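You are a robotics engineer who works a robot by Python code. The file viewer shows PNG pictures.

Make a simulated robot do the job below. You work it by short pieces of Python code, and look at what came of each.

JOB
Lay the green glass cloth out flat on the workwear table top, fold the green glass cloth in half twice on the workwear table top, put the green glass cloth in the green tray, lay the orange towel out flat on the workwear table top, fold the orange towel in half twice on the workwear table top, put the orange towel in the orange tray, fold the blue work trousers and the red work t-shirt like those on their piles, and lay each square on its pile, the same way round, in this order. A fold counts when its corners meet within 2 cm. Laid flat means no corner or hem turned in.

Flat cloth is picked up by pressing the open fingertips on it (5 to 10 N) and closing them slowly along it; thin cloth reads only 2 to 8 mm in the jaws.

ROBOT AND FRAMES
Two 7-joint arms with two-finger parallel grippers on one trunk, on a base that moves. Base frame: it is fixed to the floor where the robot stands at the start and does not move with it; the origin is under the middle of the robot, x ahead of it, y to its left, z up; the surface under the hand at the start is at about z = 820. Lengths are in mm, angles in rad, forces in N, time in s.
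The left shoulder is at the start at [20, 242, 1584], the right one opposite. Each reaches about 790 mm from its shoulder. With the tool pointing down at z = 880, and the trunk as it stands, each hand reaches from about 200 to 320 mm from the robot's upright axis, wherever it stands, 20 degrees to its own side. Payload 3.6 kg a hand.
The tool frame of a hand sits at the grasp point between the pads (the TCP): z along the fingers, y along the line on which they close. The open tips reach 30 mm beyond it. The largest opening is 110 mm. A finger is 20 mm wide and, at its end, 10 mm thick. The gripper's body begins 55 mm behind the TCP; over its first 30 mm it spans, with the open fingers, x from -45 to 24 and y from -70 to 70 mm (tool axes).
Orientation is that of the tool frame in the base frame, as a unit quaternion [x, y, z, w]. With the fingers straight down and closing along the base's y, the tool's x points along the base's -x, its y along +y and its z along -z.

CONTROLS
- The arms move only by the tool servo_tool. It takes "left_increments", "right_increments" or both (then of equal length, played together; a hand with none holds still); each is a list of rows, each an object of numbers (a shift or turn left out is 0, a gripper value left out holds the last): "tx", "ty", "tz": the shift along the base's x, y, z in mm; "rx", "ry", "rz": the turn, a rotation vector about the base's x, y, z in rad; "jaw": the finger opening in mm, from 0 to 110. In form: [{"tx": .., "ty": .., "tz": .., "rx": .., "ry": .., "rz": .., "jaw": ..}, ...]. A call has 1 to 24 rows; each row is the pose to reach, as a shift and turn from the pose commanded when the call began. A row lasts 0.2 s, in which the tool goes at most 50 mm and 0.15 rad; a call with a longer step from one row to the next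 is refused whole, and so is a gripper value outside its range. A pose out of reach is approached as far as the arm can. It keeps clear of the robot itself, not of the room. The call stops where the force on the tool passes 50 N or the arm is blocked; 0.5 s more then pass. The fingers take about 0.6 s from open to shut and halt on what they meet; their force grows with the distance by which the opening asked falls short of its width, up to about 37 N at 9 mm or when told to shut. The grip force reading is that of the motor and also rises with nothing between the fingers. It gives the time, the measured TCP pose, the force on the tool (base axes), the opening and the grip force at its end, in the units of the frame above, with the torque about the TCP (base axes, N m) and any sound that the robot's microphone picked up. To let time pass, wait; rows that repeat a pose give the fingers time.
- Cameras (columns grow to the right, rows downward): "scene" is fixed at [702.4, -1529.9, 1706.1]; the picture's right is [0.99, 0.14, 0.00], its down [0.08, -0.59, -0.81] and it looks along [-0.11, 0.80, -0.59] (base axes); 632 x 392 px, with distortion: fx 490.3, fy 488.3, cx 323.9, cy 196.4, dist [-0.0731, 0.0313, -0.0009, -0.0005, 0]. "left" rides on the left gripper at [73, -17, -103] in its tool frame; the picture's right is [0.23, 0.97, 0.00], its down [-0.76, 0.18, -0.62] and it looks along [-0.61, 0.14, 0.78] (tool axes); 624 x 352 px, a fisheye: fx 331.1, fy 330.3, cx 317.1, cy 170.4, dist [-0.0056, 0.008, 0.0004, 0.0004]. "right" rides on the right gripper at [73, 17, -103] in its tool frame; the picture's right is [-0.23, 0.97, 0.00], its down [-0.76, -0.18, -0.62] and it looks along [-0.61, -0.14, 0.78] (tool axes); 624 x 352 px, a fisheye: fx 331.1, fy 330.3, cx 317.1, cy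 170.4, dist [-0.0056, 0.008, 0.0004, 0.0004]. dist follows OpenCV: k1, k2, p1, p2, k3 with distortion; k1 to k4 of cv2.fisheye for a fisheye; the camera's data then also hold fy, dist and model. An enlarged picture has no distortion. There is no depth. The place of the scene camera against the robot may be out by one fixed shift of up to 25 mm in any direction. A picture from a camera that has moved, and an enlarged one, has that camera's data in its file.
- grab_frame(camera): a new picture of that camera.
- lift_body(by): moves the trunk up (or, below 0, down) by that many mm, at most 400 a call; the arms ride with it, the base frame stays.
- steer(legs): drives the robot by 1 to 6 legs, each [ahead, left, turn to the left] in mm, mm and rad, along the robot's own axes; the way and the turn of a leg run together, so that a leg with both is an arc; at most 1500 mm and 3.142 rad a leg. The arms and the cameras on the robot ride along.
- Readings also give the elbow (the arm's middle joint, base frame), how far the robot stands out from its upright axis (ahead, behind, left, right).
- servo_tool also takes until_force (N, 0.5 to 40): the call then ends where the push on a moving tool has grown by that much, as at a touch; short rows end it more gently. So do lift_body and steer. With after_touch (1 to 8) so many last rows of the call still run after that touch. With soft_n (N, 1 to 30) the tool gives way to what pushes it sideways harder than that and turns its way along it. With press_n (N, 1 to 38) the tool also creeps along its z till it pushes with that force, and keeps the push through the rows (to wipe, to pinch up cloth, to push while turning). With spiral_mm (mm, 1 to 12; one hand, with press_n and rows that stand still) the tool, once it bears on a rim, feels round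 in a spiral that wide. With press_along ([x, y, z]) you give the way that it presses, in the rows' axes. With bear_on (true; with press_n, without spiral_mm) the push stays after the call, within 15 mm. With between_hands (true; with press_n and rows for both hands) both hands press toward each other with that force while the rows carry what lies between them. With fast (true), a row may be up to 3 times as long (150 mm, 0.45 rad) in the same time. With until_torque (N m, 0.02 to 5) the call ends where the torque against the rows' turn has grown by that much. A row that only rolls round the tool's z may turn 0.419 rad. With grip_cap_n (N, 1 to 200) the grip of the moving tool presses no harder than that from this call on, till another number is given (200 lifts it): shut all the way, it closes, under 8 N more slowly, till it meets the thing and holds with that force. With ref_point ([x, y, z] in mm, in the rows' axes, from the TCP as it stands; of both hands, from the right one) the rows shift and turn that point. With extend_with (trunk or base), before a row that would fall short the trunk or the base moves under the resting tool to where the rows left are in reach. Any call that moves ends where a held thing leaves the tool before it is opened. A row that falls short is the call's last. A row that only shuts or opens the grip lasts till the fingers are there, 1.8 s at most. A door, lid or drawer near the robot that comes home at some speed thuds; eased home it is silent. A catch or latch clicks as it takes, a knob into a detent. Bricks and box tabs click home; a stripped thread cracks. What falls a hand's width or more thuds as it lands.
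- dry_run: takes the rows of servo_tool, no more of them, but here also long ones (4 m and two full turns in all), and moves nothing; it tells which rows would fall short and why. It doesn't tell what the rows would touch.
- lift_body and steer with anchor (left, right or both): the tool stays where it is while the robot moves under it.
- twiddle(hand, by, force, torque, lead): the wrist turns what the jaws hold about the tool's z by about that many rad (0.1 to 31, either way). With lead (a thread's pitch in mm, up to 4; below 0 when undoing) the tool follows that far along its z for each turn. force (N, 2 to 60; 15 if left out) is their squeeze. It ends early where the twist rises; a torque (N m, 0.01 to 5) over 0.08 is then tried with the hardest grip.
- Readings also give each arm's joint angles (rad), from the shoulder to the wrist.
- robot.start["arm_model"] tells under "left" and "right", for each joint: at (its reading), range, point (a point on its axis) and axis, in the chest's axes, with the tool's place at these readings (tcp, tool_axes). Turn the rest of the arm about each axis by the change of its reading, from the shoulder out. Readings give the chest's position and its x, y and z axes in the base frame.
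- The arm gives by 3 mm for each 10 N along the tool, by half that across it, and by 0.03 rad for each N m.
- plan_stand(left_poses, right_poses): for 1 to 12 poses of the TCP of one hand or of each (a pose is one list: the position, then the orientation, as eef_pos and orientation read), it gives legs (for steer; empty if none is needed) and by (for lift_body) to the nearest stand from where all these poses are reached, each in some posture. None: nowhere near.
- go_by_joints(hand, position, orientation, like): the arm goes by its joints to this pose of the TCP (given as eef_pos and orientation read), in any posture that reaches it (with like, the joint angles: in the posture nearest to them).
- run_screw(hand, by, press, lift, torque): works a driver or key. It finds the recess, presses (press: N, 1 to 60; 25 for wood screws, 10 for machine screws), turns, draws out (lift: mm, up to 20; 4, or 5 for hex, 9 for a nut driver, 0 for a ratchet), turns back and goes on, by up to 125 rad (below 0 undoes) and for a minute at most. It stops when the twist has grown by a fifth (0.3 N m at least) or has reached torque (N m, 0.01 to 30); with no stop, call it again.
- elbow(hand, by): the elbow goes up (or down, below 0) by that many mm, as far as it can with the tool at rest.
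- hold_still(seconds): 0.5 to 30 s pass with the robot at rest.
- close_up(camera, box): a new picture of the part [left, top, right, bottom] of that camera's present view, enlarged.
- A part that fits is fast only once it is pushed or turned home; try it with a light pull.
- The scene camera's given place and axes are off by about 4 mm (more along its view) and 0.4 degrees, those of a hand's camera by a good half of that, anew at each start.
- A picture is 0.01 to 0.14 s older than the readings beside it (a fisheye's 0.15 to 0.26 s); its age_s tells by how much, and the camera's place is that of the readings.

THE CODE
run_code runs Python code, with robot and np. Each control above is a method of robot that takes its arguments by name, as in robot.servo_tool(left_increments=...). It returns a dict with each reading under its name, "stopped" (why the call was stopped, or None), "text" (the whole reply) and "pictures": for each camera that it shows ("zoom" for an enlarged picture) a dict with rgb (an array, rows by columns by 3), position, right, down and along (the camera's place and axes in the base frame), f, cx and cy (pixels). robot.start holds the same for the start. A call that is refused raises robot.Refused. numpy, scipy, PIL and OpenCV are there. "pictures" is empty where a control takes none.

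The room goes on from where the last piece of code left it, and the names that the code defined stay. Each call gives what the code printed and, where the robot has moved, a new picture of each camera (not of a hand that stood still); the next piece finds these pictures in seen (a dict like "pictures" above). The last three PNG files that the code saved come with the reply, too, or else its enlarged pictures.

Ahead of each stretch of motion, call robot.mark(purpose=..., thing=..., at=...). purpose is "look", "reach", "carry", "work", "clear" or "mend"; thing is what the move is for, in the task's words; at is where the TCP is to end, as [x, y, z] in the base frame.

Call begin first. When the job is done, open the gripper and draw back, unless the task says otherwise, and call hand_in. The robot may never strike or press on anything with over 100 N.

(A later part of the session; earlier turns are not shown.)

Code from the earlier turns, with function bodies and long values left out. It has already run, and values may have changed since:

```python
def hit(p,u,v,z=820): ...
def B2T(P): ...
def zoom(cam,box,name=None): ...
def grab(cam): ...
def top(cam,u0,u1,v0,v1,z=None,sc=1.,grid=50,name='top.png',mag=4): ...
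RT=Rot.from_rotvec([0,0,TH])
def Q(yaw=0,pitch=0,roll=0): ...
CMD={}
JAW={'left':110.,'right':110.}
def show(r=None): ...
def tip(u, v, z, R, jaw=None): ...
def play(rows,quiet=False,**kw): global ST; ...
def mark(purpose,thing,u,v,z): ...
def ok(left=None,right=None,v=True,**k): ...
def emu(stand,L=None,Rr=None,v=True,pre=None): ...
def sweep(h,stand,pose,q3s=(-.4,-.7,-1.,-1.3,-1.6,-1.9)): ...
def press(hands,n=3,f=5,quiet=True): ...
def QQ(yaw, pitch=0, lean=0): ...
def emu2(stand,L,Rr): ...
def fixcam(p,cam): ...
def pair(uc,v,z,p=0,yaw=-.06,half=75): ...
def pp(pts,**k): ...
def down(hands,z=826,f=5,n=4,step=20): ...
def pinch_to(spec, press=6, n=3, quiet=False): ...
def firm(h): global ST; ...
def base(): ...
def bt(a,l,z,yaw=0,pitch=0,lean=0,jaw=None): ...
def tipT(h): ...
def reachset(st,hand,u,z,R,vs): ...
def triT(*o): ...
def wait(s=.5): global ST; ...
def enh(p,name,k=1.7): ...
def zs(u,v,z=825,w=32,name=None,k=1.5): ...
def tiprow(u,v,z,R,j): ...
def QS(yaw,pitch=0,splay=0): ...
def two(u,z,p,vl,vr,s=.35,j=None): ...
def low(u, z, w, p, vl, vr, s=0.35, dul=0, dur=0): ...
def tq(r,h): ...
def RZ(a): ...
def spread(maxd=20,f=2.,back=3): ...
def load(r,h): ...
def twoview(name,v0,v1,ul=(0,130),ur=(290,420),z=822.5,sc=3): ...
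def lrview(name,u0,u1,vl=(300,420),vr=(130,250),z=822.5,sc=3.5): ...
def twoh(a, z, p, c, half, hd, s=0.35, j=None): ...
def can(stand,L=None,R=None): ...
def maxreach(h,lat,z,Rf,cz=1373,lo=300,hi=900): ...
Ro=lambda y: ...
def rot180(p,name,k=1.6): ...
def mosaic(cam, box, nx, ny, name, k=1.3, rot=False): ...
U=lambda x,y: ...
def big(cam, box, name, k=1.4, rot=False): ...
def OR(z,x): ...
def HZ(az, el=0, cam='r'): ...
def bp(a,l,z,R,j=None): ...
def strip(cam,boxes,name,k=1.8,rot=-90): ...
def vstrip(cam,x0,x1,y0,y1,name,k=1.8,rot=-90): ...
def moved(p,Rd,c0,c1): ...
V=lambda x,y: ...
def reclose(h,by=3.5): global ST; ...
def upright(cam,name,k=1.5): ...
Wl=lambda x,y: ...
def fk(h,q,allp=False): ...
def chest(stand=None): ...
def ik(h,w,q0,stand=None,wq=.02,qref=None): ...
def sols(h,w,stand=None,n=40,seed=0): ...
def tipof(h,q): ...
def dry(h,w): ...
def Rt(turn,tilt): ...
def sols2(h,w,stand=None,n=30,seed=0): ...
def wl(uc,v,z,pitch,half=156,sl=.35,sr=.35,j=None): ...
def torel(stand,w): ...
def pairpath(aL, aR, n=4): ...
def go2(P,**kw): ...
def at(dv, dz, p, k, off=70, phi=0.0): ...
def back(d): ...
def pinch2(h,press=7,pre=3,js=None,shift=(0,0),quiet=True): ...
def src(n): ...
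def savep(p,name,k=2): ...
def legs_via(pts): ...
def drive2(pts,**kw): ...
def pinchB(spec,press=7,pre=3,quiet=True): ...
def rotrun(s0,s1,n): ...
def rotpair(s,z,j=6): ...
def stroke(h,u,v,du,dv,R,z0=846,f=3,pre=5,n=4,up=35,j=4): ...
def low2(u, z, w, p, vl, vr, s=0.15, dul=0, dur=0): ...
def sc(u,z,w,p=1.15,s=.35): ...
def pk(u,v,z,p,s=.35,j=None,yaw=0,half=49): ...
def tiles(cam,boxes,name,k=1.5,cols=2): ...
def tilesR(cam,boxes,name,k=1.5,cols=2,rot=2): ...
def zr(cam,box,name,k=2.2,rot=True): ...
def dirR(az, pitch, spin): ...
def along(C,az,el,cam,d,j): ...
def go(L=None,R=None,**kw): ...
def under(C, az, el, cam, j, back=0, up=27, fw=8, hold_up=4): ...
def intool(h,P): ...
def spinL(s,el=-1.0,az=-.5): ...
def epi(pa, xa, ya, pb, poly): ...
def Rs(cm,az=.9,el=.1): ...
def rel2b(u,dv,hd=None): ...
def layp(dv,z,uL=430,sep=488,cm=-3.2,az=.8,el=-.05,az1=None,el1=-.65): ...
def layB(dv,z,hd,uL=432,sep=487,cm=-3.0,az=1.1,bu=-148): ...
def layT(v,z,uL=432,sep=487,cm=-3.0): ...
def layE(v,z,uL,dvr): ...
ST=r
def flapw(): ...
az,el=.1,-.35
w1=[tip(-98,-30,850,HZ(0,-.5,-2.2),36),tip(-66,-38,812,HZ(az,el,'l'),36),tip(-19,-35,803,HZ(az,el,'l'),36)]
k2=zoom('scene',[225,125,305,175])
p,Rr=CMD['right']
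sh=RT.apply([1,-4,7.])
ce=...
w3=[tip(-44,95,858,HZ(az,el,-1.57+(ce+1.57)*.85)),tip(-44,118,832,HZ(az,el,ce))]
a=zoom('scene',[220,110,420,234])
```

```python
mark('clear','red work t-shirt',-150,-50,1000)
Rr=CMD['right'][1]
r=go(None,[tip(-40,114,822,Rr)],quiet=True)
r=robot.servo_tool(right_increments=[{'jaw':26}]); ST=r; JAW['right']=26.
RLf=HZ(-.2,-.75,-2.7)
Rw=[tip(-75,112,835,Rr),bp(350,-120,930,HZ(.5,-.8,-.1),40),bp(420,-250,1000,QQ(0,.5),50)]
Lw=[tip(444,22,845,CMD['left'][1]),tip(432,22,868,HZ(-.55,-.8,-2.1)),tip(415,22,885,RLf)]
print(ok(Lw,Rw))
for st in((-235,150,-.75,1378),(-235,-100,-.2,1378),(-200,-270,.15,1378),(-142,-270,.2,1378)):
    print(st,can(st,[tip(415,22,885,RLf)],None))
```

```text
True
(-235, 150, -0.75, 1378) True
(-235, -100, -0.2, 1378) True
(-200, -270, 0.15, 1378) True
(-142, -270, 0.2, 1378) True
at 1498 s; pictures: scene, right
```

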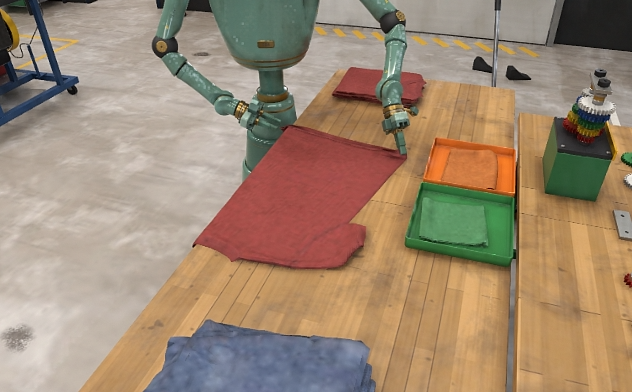

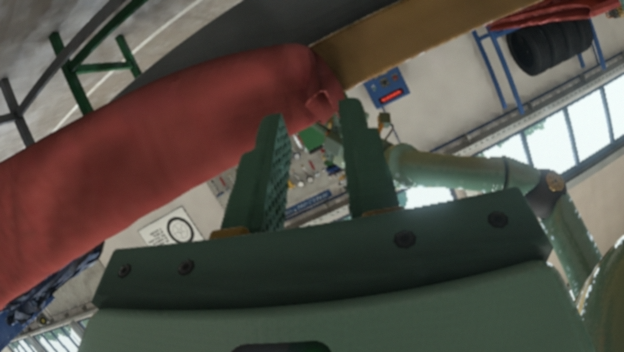

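```python
mark('reach','red work t-shirt',395,-530,830)
r=go(Lw,Rw,quiet=True)
r=drive2([(-235,150,-.75),(-235,-100,-.2),(-200,-262,.15),(-143,-270,.2)],anchor='left')
print(ST['right_joint angles'],ST['left_joint angles'])
wait(.5)
top('scene',-100,650,-720,210,z=826,sc=1.0,grid=50,name='z2.png'); pr=grab('right'); savep(pr,'z3.png',2)
```

```text
L T [393.   26.1 905.3] ypr [-2.74 -0.72  0.43] F [ 0.1 -0.3  0. ] w 2.6 gf 36.9 elb [  30.  136. 1201.]
R T [ 293.8 -441.4 1028.4] ypr [ 0.2   0.51 -0.  ] F [ 0.3 -1.   0.6] w 50.4 gf 0.0 elb [ -34. -578. 1075.]
base [-151.3 -273.1] 0.191 chest z 1377.5 t 1516.7 stopped None
  > stops so far: 1
[0.026, 0.264, -0.141, 2.155, 0.799, -1.96, 0.899] [0.932, 0.494, -1.564, 1.019, 0.553, -0.309, -1.761]
at 1517 s; pictures: scene, right, left, z2.png, z3.png
```

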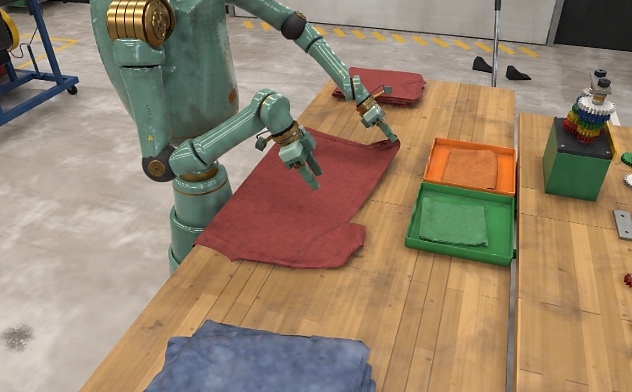

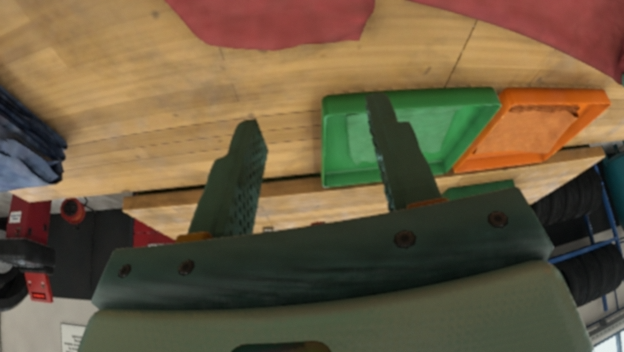

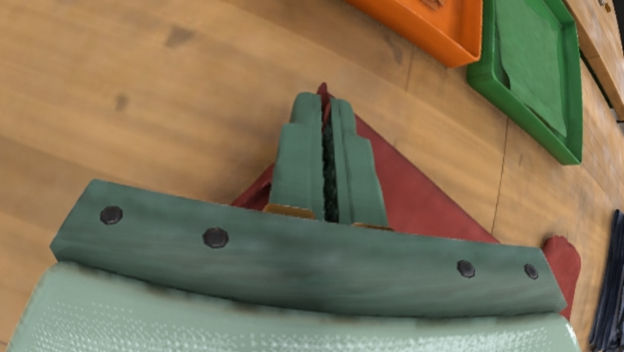

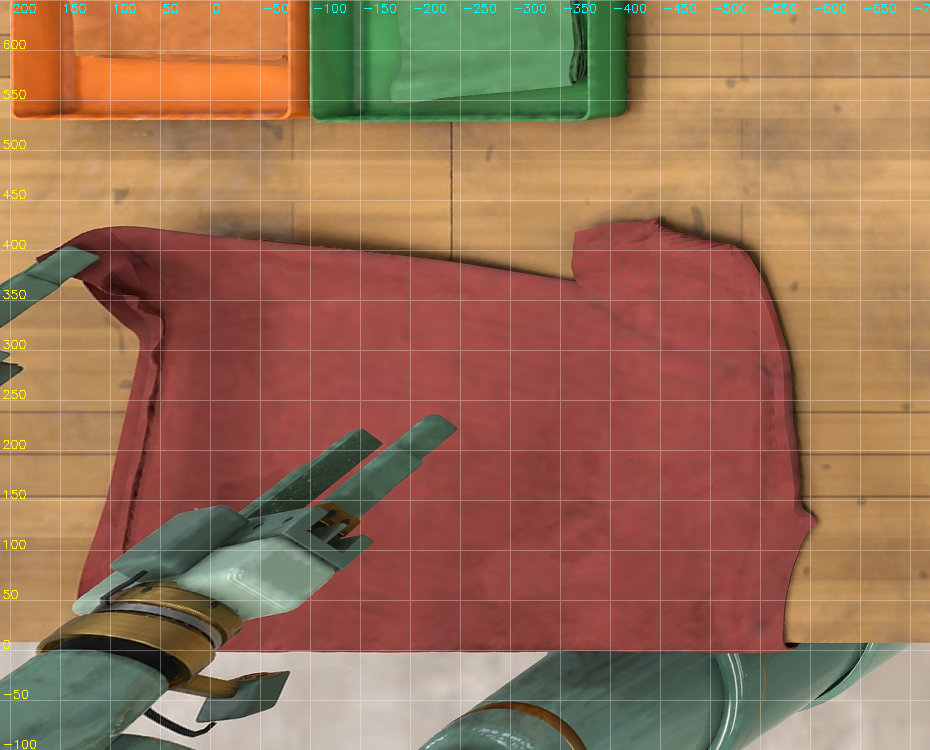

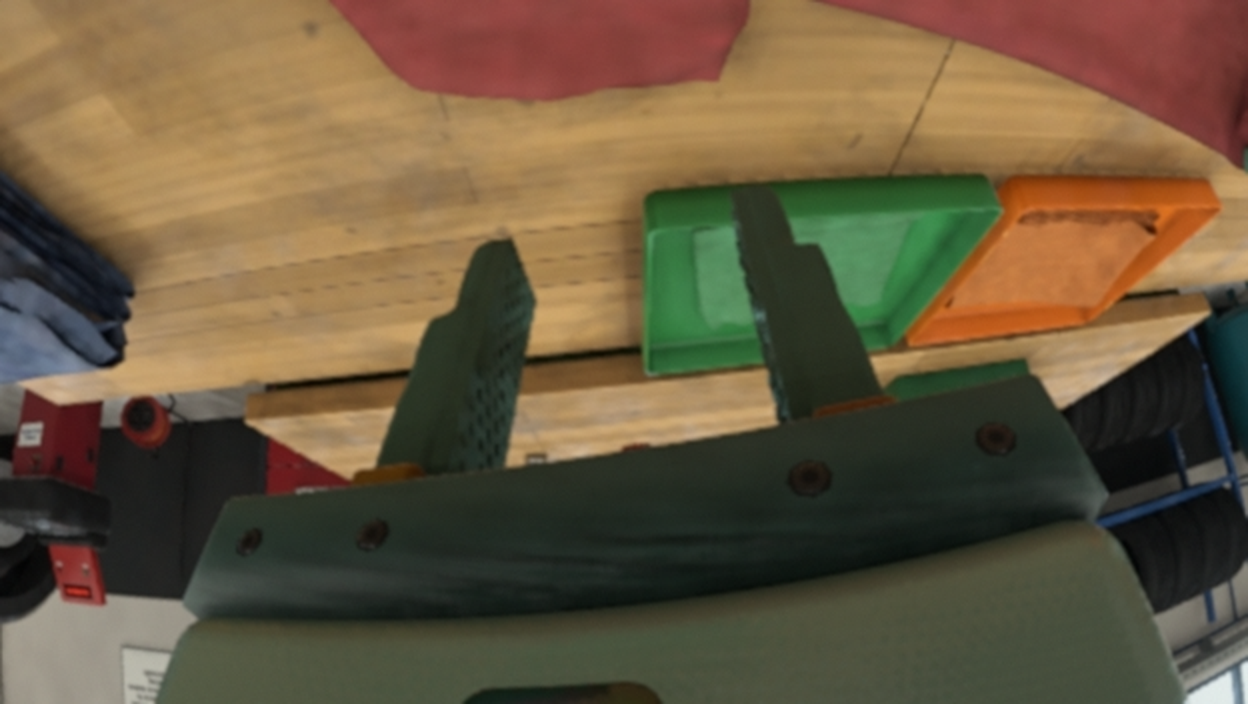

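```python
a=zoom('scene',[305,215,385,275]); enh(a,'z1.png',1.9); b=zoom('scene',[310,120,410,182]); enh(b,'z2.png',1.9)
zr('right',[150,0,390,120],'z3.png',2.,True);
```

```text
at 1517 s; pictures: z1.png, z2.png, z3.png
```

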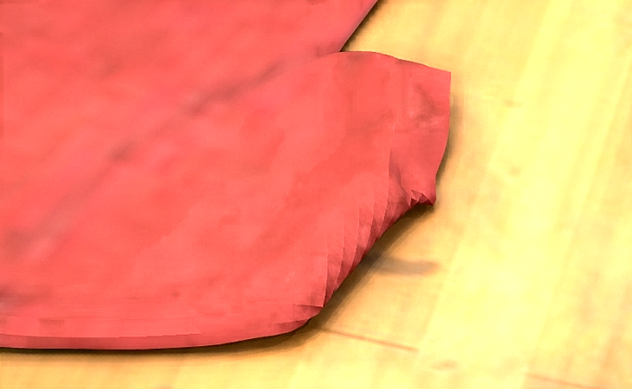

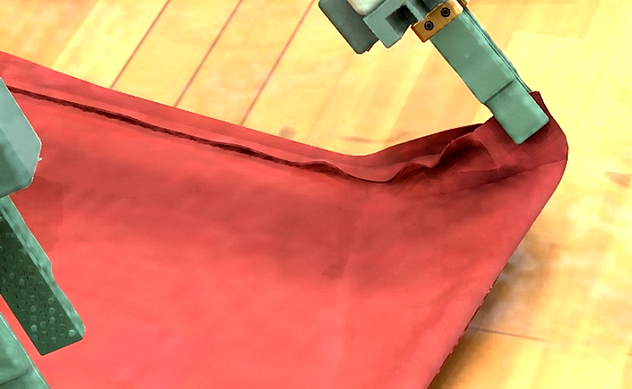

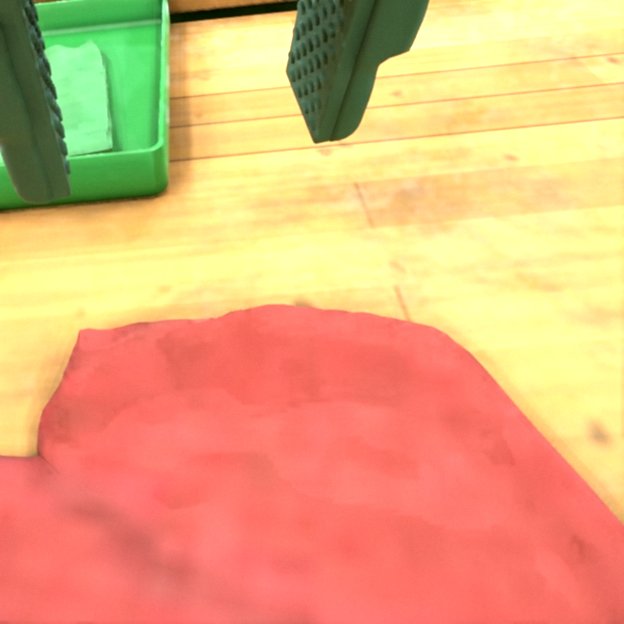

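```python
k1=zr('right',[150,0,390,120],'z3.png',2.,True)
print('corner',triT((a,322,308),(k1,624-440,624-330)),'low corner',triT((a,450,72),(k1,624-80,624-330)))
for q in((440,330),(480,365),(530,420),(600,495),(275,305)): print(B2T(hit(k1,624-q[0],624-q[1],830)).round())
for roll in (-.14,.14): print(roll,RT.inv().apply(Q(.5,.4,roll).apply([0,1,0])).round(2))
```

```text
corner (array([ 407.1, -529.9,  833.5]), array([1.4, 1.4])) low corner (array([ 420.5, -374.9,  835.1]), array([0.8, 0.8]))
[ 409. -532.  830.]
[ 389. -541.  830.]
[ 364. -550.  830.]
[ 335. -560.  830.]
[ 431. -463.  830.]
-0.14 [-0.43  0.9  -0.13]
0.14 [-0.52  0.84  0.13]
at 1517 s; pictures: z3.png
```

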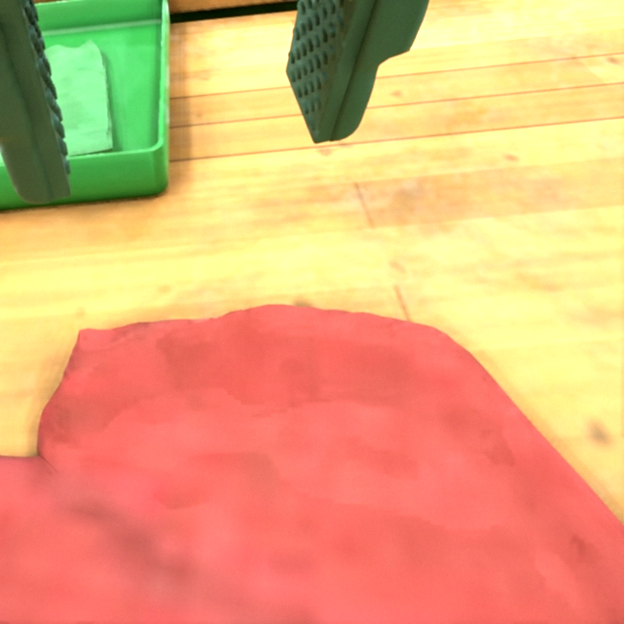

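```python
Rp=Q(.5,.4,.14)
mark('reach','red work t-shirt',392,-528,828)
r=go(None,[tip(375,-520,880,Rp,46),tip(391,-528,833,Rp,46)],quiet=True,hold=1)
r=pinch2('right',press=7,shift=(-9,17))
show(); k1=zr('right',[210,20,410,220],'z1.png',2.2,False); a=zoom('scene',[305,205,395,275]); enh(a,'z2.png',1.9)
```

```text
right: Fz -6.6 y-load 3 tipz 826.10 roll 0.128 w 2.6 gf 36.8
L T [393.1  25.8 905.1] ypr [-2.74 -0.72  0.43] F [-0.3  0.5  1. ] w 2.6 gf 37.3 elb [  30.  136. 1201.]
R T [ 377.8 -517.   853.4] ypr [0.5  0.41 0.14] F [-0.  -2.1  7.7] w 2.6 gf 36.8 elb [  49. -601. 1106.]
base [-151.4 -273.1] 0.191 chest z 1378.1 t 1521.9 stopped None
  > right joints allow a turn about the tool's z of: [4.712, -2.967] | stops so far: 1
at 1522 s; pictures: scene, right, z1.png, z2.png
```

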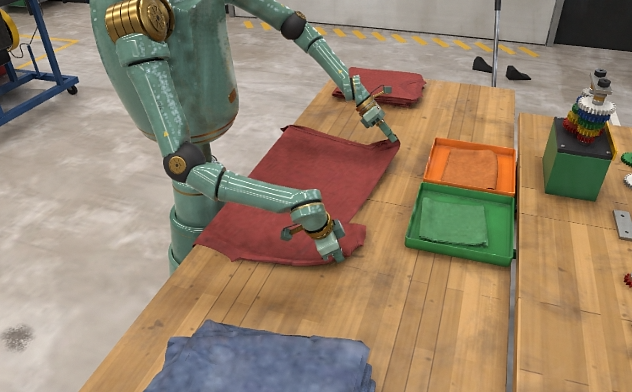

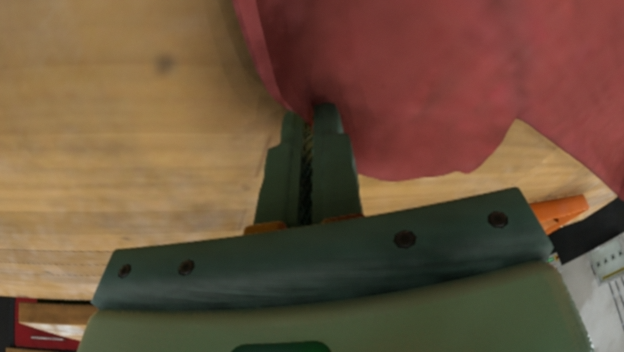

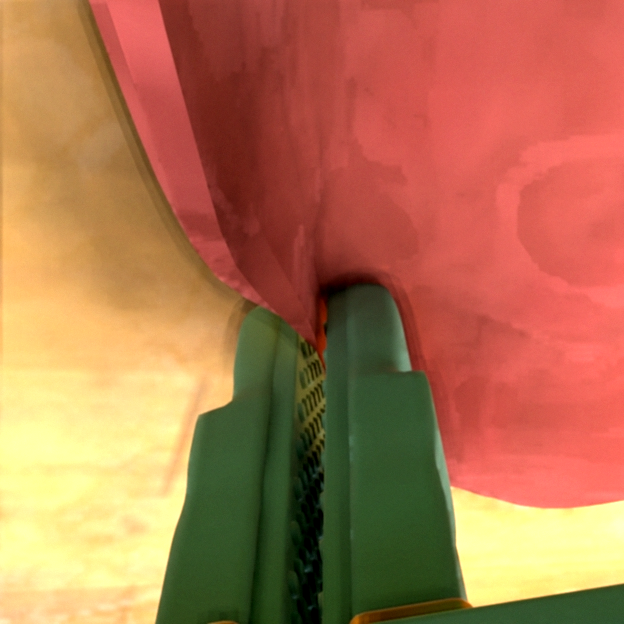

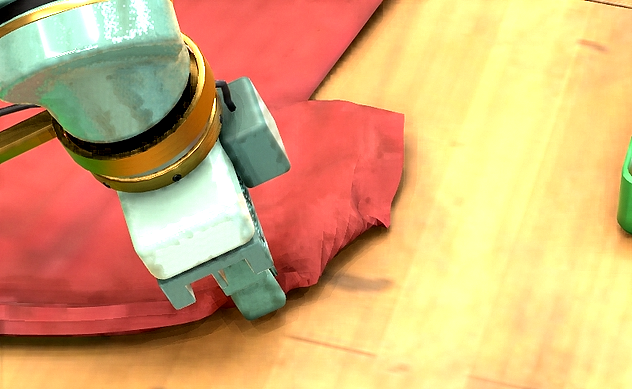

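```python
for uL,uR in((470,535),(462,527),(455,520),(445,512)):
    L=[tip(420,22,870,RLf),tip(438,22,850,HZ(-.15,-.7,-2.75)),tip(uL,22,840,HZ(-.1,-.6,-2.8))]
    R=[tip(398,-513,846,Q(.45,.5,.1)),tip((398+uR)/2,-511,846,Q(.3,.68,.05)),tip(uR,-506,842,Q(.15,.9,0))]
    if ok(L,R): break
print(uL,uR); mark('work','red work t-shirt',uR,-506,842)
r=go(L,R,step=25,hold=3)
top('scene',-100,650,-720,210,z=826,sc=1.0,grid=50,name='z2.png');
```

```text
6 rows: left hand would fall short: row 5, 6 (row 5: the arm is stretched; short by 11.0 mm and 0.035 rad; the last pose is in reach with the trunk moved by -100.0 mm; with extend_with the robot looks for a place from which the rows are in reach)
6 rows: left hand would fall short: row 5, 6 (row 5: the arm is stretched; short by 8.0 mm and 0.035 rad; the last pose is in reach with the trunk moved by -100.0 mm; with extend_with the robot looks for a place from which the rows are in reach)
6 rows: left hand would fall short: row 5, 6 (row 5: the arm is stretched; short by 4.0 mm and 0.017 rad; the last pose is in reach with the trunk moved by -100.0 mm; with extend_with the robot looks for a place from which the rows are in reach)
445 512
L T [421.8  24.5 857.9] ypr [-2.68 -0.9   0.46] F [-0.5  0.6  0.1] w 2.6 gf 37.3 elb [  49.   17. 1157.]
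R T [ 488.5 -507.8  858. ] ypr [0.15 0.89 0.01] F [-1.5  0.2  0. ] w 2.6 gf 37.2 elb [  85. -542. 1113.]
base [-151.4 -273.1] 0.191 chest z 1378.0 t 1524.2 stopped None
  > left joints allow a turn about the tool's z of: [1.571, -5.76] | right joints allow a turn about the tool's z of: [5.236, -5.934] | stops so far: 1
at 1524 s; pictures: scene, right, left, z2.png
```

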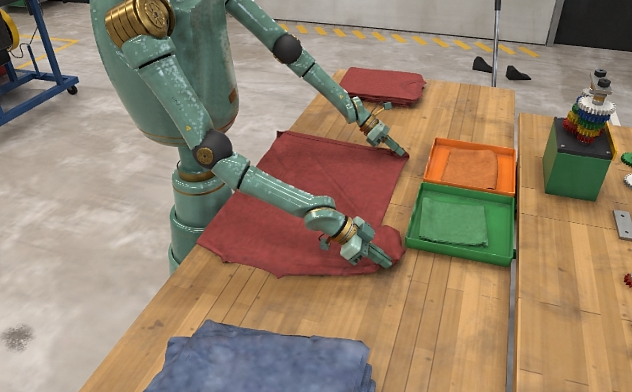

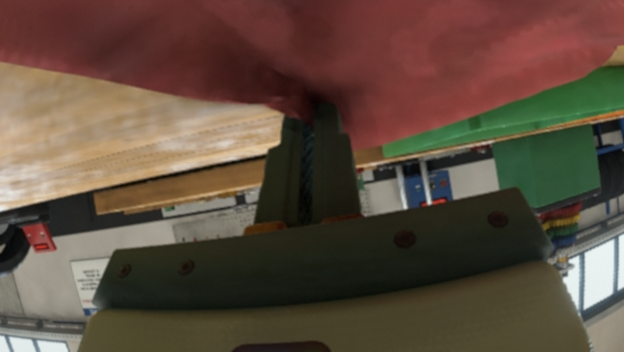

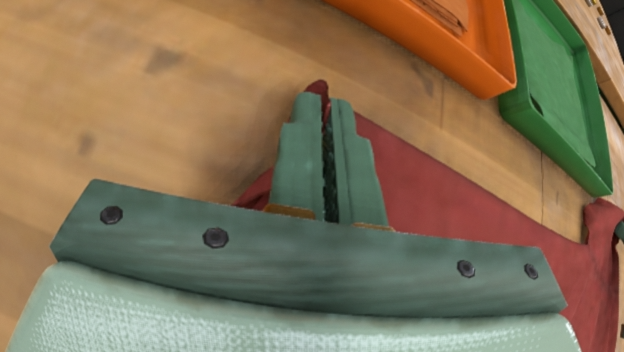

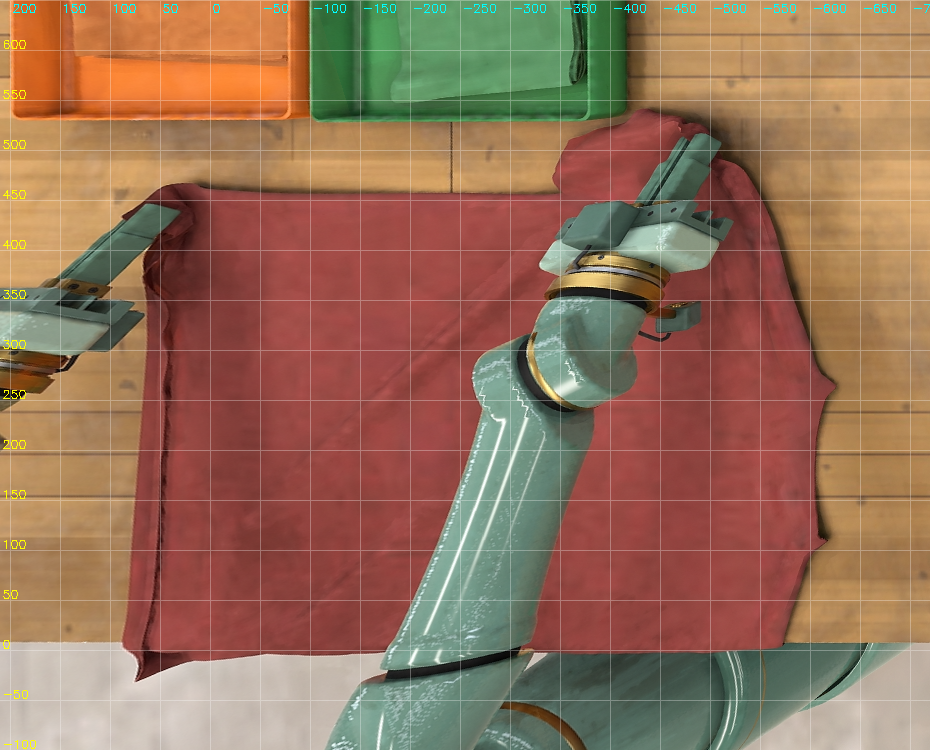

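```python
print(ST['left_joint angles'])
def foldL(az,el,ce):
    return [tip(425,30,885,HZ(-.35,-.7,-2.7)),tip(350,38,915,HZ((az-.35)/2,(el-.7)/2,(-2.7+ce)/2)),tip(275,42,885,HZ(az*.85,el,ce*.9-.27)),tip(244,44,846,HZ(az,el,ce))]
Rf=[tip(470,-505,915,Q(.1,.75)),tip(340,-501,960,Q(.05,.4)),tip(200,-497,910,Q(0,0)),tip(146,-495,848,Q(0,-.2))]
print(ok(None,Rf))
for az in (-1.0,-1.3,-1.57):
  for el in (-.7,-1.0):
    print(az,el,[int(ok(foldL(az,el,ce),None,v=False)) for ce in (-3.1,-3.5,-3.9,-4.3,-4.7)])
```

```text
[0.787, 0.101, -1.11, 0.279, 0.145, 0.136, -2.091]
True
-1.0 -0.7 [1, 1, 1, 0, 0]
-1.0 -1.0 [1, 1, 1, 1, 1]
-1.3 -0.7 [1, 1, 0, 0, 0]
-1.3 -1.0 [1, 1, 1, 1, 0]
-1.57 -0.7 [0, 0, 0, 0, 0]
-1.57 -1.0 [1, 1, 1, 0, 0]
at 1524 s; pictures: scene
```

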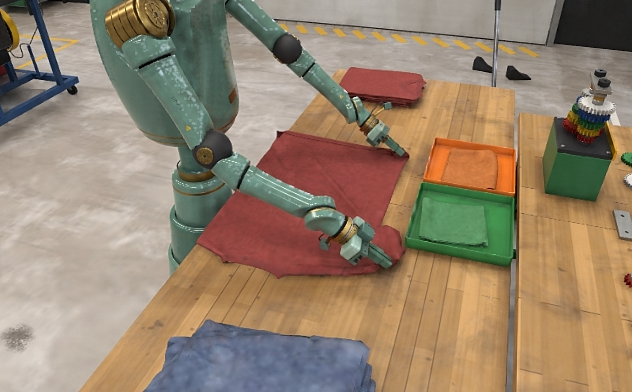

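```python
mark('work','red work t-shirt',146,-495,848)
r=go(foldL(-1.05,-1.0,-4.5),Rf,step=35,hold=3); print(ST['left_joint angles'])
top('scene',-100,650,-720,210,z=830,sc=1.0,grid=50,name='z2.png'); a=zoom('scene',[190,110,420,290]); enh(a,'z1.png',1.6)
```

```text
L T [236.8  59.6 873.3] ypr [ 0.7  -0.12 -0.56] F [0.1 0.1 0.5] w 2.6 gf 37.4 elb [  -2.  201. 1244.]
R T [ 150.3 -493.5  875.4] ypr [ 0.  -0.2 -0. ] F [ 1.3  0.6 -0.3] w 2.6 gf 37.4 elb [ -99. -503. 1068.]
base [-151.4 -273.1] 0.191 chest z 1378.5 t 1529.9 stopped None
  > left joints allow a turn about the tool's z of: [0.175, -6.283] | right joints allow a turn about the tool's z of: [0.0, -4.363] | stops so far: 1
[1.086, 0.754, -1.97, 1.208, -0.939, 0.494, -2.909]
at 1530 s; pictures: scene, right, left, z2.png, z1.png
```

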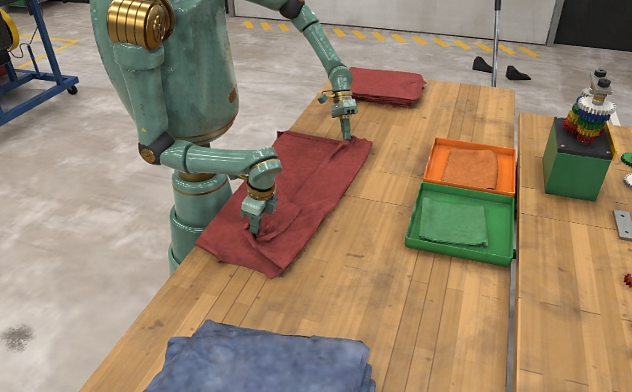

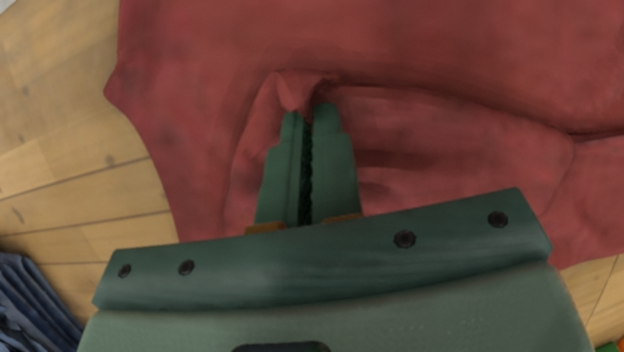

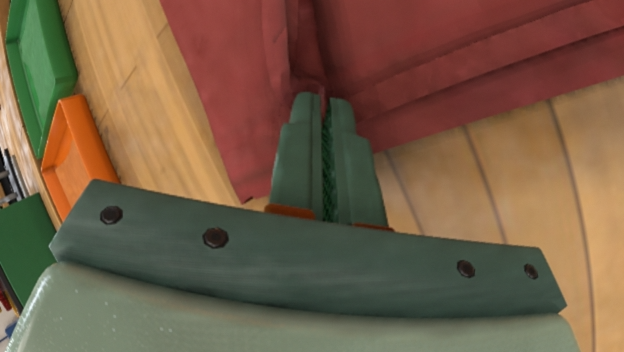

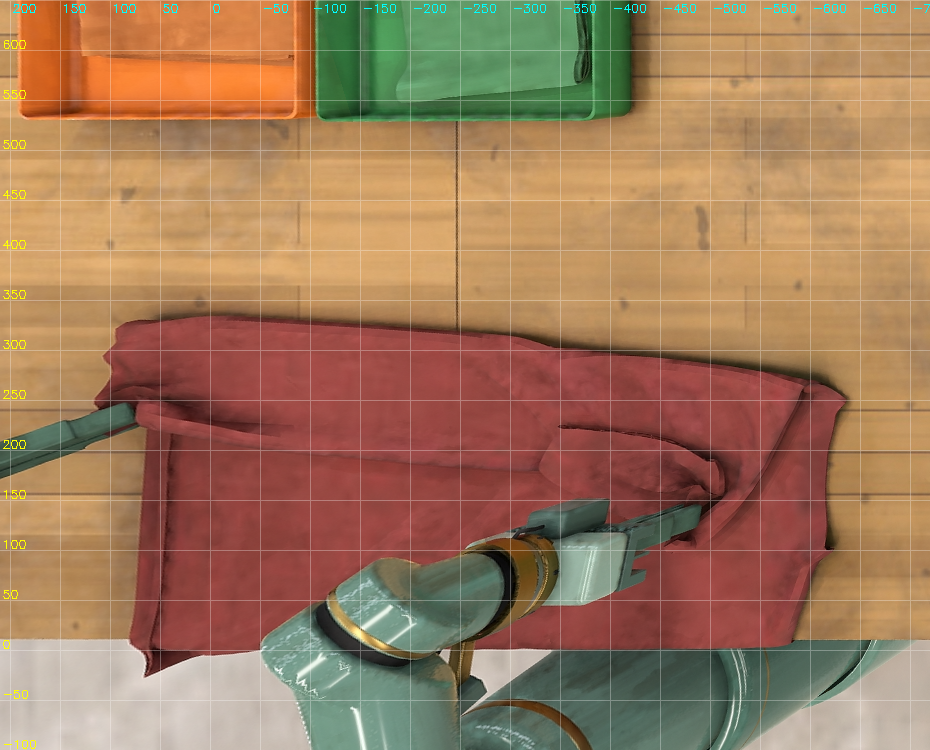

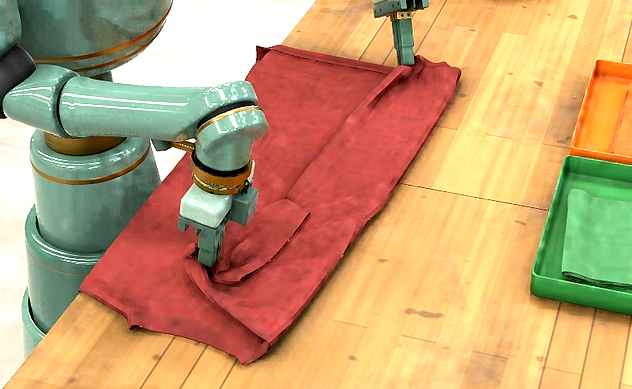

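```python
RL2=CMD['left'][1]
L=[tip(275,42,880,RL2),tip(330,38,900,RL2),tip(300,39,888,RL2),tip(261,40,846,RL2)]
R=[tip(230,-497,915,Q(0,0)),tip(352,-499,950,Q(0,.2)),tip(290,-498,920,Q(0,0)),tip(224,-497,848,Q(0,-.3))]
mark('mend','red work t-shirt',224,-497,848)
r=go(L,R,step=35,hold=3)
top('scene',-100,650,-720,210,z=830,sc=1.0,grid=50,name='z2.png'); a=zoom('scene',[190,110,420,290]); enh(a,'z1.png',1.6)
```

```text
L T [252.7  53.6 871.2] ypr [ 0.7  -0.11 -0.56] F [ 0.1 -0.6  0.3] w 2.6 gf 37.3 elb [   6.  189. 1237.]
R T [ 232.  -495.8  872.1] ypr [ 0.   -0.31  0.  ] F [-0.2 -0.   0.8] w 2.6 gf 37.3 elb [   2. -496. 1075.]
base [-151.4 -273.1] 0.191 chest z 1378.5 t 1533.5 stopped None
  > left joints allow a turn about the tool's z of: [0.175, -6.283] | right joints allow a turn about the tool's z of: [0.698, -4.189] | stops so far: 1
at 1534 s; pictures: scene, right, left, z2.png, z1.png
```

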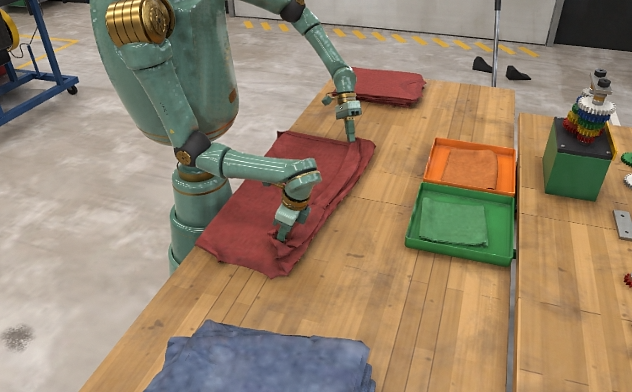

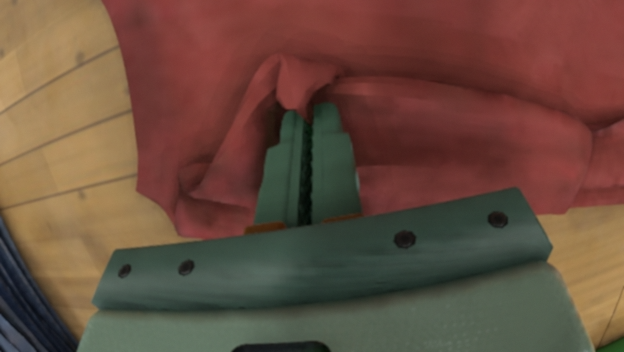

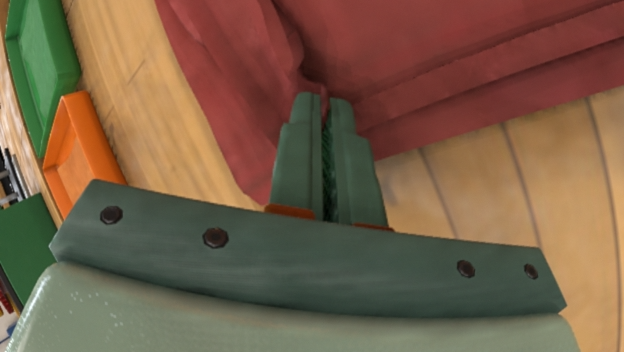

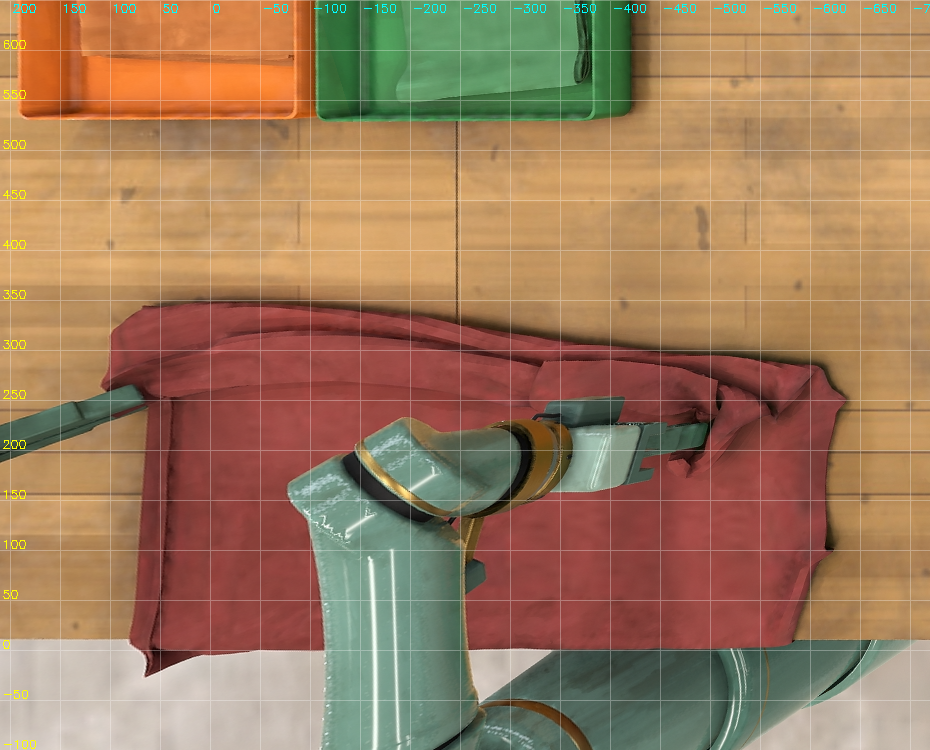

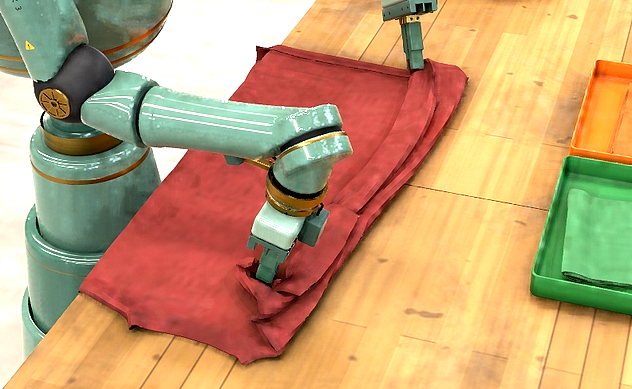

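```python
RLm=HZ(-.7,-.85,-3.6)
L=[tip(300,40,890,RL2),tip(375,38,905,HZ(-.85,-.92,-4.)),tip(418,36,885,RLm)]
R=[tip(290,-498,930,Q(0,0)),tip(400,-502,950,Q(.05,.45)),tip(492,-505,910,Q(.1,.8))]
mark('mend','red work t-shirt',492,-505,910)
r=go(L,R,step=35,hold=3)
top('scene',-100,650,-720,210,z=830,sc=1.0,grid=50,name='z2.png'); a=zoom('scene',[200,110,430,290]); enh(a,'z1.png',1.6)
```

```text
L T [403.7  48.6 907.7] ypr [ 1.86 -0.64 -0.38] F [-0.1 -0.4 -0.2] w 2.6 gf 37.1 elb [  72.   82. 1214.]
R T [ 470.1 -505.4  928.5] ypr [ 0.1  0.8 -0. ] F [-0.2  0.4 -0.6] w 2.6 gf 37.3 elb [  50. -569. 1099.]
base [-151.4 -273.1] 0.191 chest z 1378.9 t 1537.0 stopped None
  > left joints allow a turn about the tool's z of: [0.873, -5.411] | right joints allow a turn about the tool's z of: [2.094, -5.585] | stops so far: 1
at 1537 s; pictures: scene, right, left, z2.png, z1.png
```

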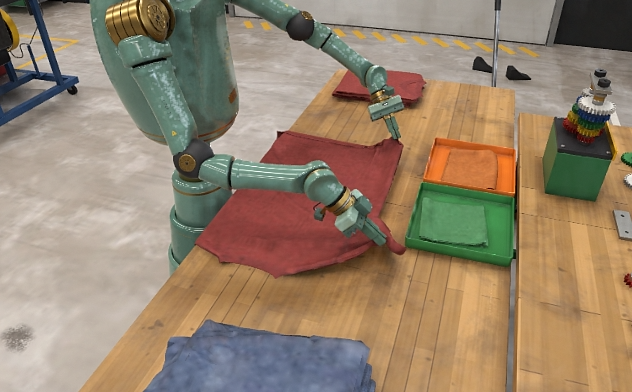

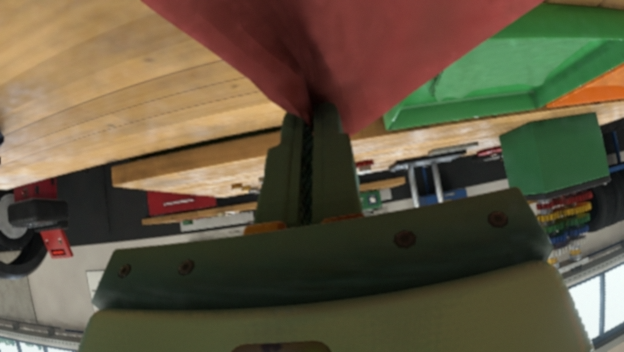

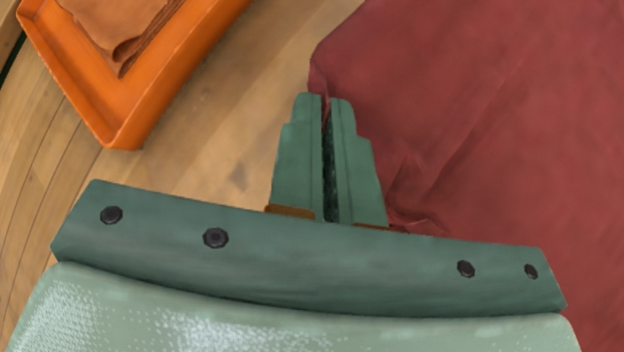

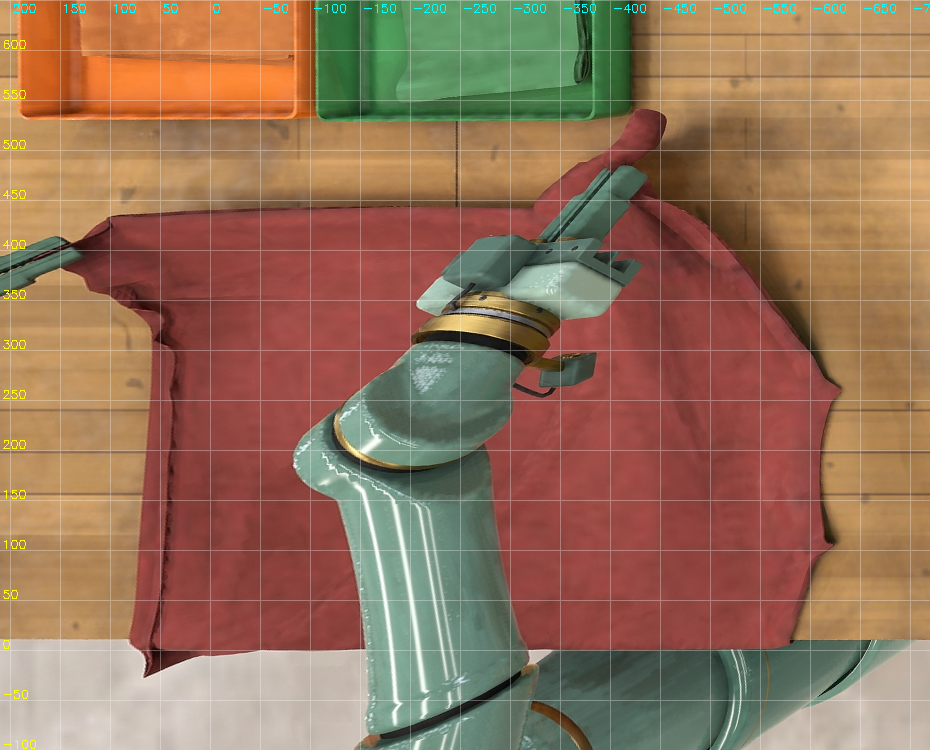

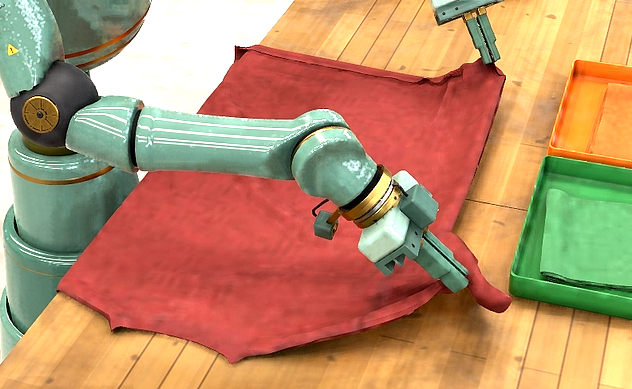

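```python
L=[tip(360,38,892,HZ(-.85,-.92,-4.)),tip(305,40,878,HZ(-1.,-1.,-4.4)),tip(257,41,846,RL2)]
R=[tip(385,-502,922,Q(.05,.4)),tip(290,-499,900,Q(0,0)),tip(216,-497,850,Q(0,-.3))]
mark('work','red work t-shirt',216,-497,850)
r=go(L,R,step=32,hold=3)
top('scene',-100,650,-720,210,z=830,sc=1.0,grid=50,name='z2.png'); a=zoom('scene',[200,110,430,290]); enh(a,'z1.png',1.6)
```

```text
L T [250.2  54.4 871.9] ypr [ 0.7  -0.11 -0.56] F [ 0.3 -0.1  0.4] w 2.6 gf 36.8 elb [  -1.  190. 1239.]
R T [ 225.4 -495.   874.5] ypr [ 0.01 -0.3   0.01] F [-0.   0.2  0.1] w 2.6 gf 36.7 elb [  -7. -494. 1074.]
base [-151.4 -273.1] 0.191 chest z 1379.1 t 1540.7 stopped None
  > left joints allow a turn about the tool's z of: [0.175, -6.283] | right joints allow a turn about the tool's z of: [0.698, -4.189] | stops so far: 1
at 1541 s; pictures: scene, right, left, z2.png, z1.png
```

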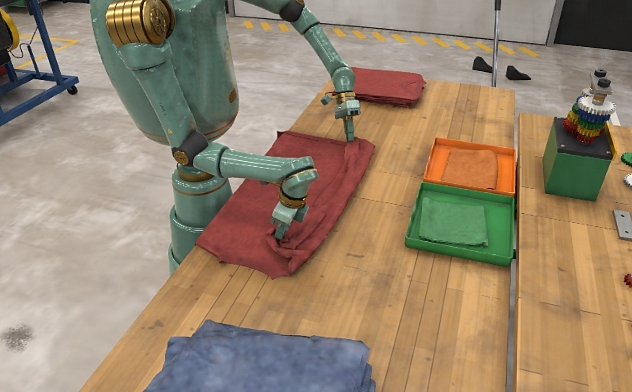

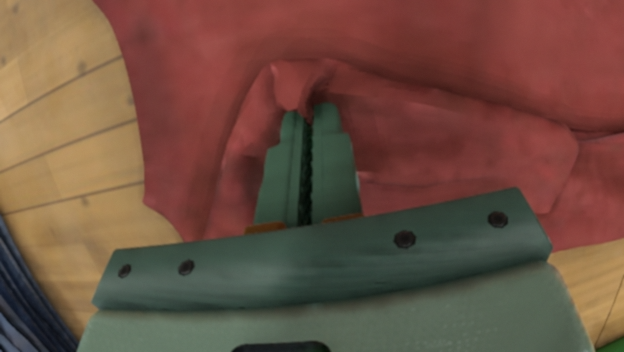

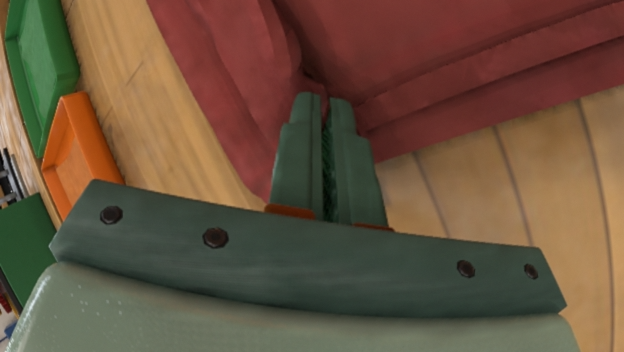

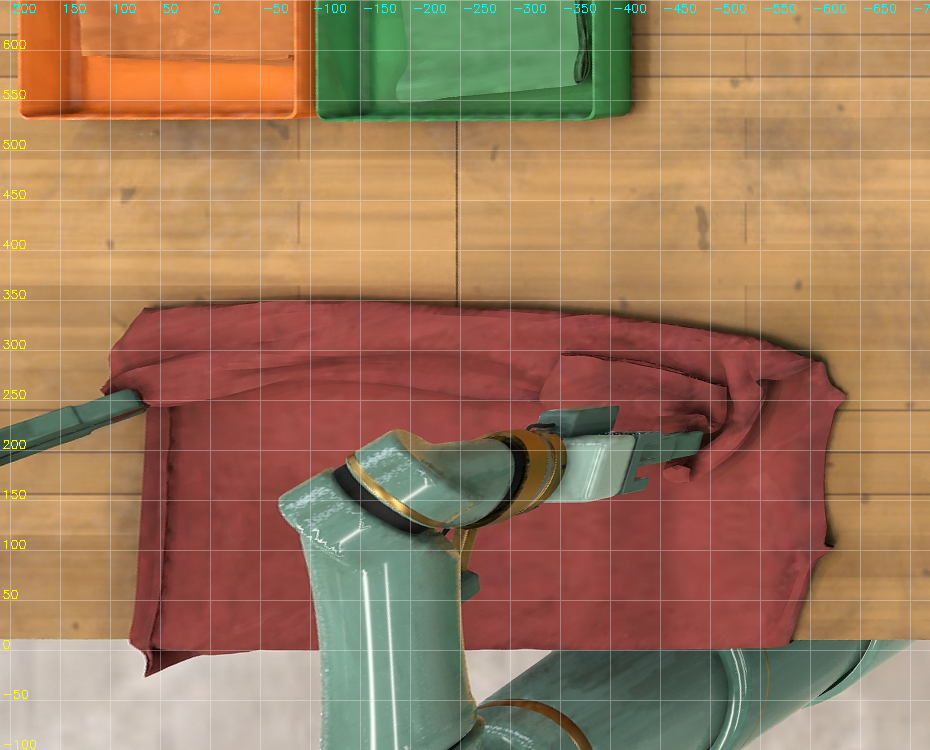

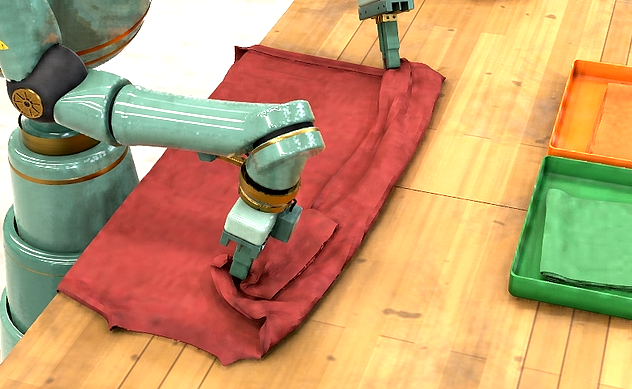

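```python
RR2=CMD['right'][1]
r=go([tip(243,32,838,RL2)],[tip(200,-518,842,RR2)],step=15,quiet=True,hold=1)
mark('clear','red work t-shirt',200,-518,940)
r=robot.servo_tool(left_increments=[{'jaw':16}],right_increments=[{'jaw':20}]); ST=r; JAW['left']=16.; JAW['right']=20.
L=[tip(236,52,864,RL2),tip(215,110,930,HZ(-.7,-1.1,-3.6),20)]
R=[tip(204,-522,880,RR2),tip(190,-530,960,Q(0,-.1),40)]
r=go(L,R,step=35,hold=4)
top('scene',-100,650,-720,210,z=830,sc=1.0,grid=50,name='z2.png'); a=zoom('scene',[200,110,430,290]); enh(a,'z1.png',1.6); pr=grab('right'); rot180(pr,'z3.png',1.7)
```

```text
L T [205.9 119.5 957.7] ypr [ 1.93 -0.42 -0.23] F [-0.2 -0.4  0.5] w 19.8 gf 0.0 elb [ -29.  248. 1352.]
R T [ 193.5 -529.9  986.4] ypr [-0.   -0.11  0.  ] F [-0.1 -0.5  0.1] w 40.0 gf 0.0 elb [  -1. -727. 1170.]
base [-151.4 -273.1] 0.191 chest z 1379.4 t 1547.4 stopped None
  > left joints allow a turn about the tool's z of: [2.094, -4.014] | right joints allow a turn about the tool's z of: [1.396, -4.538] | stops so far: 1
at 1547 s; pictures: scene, right, left, z2.png, z1.png, z3.png
```

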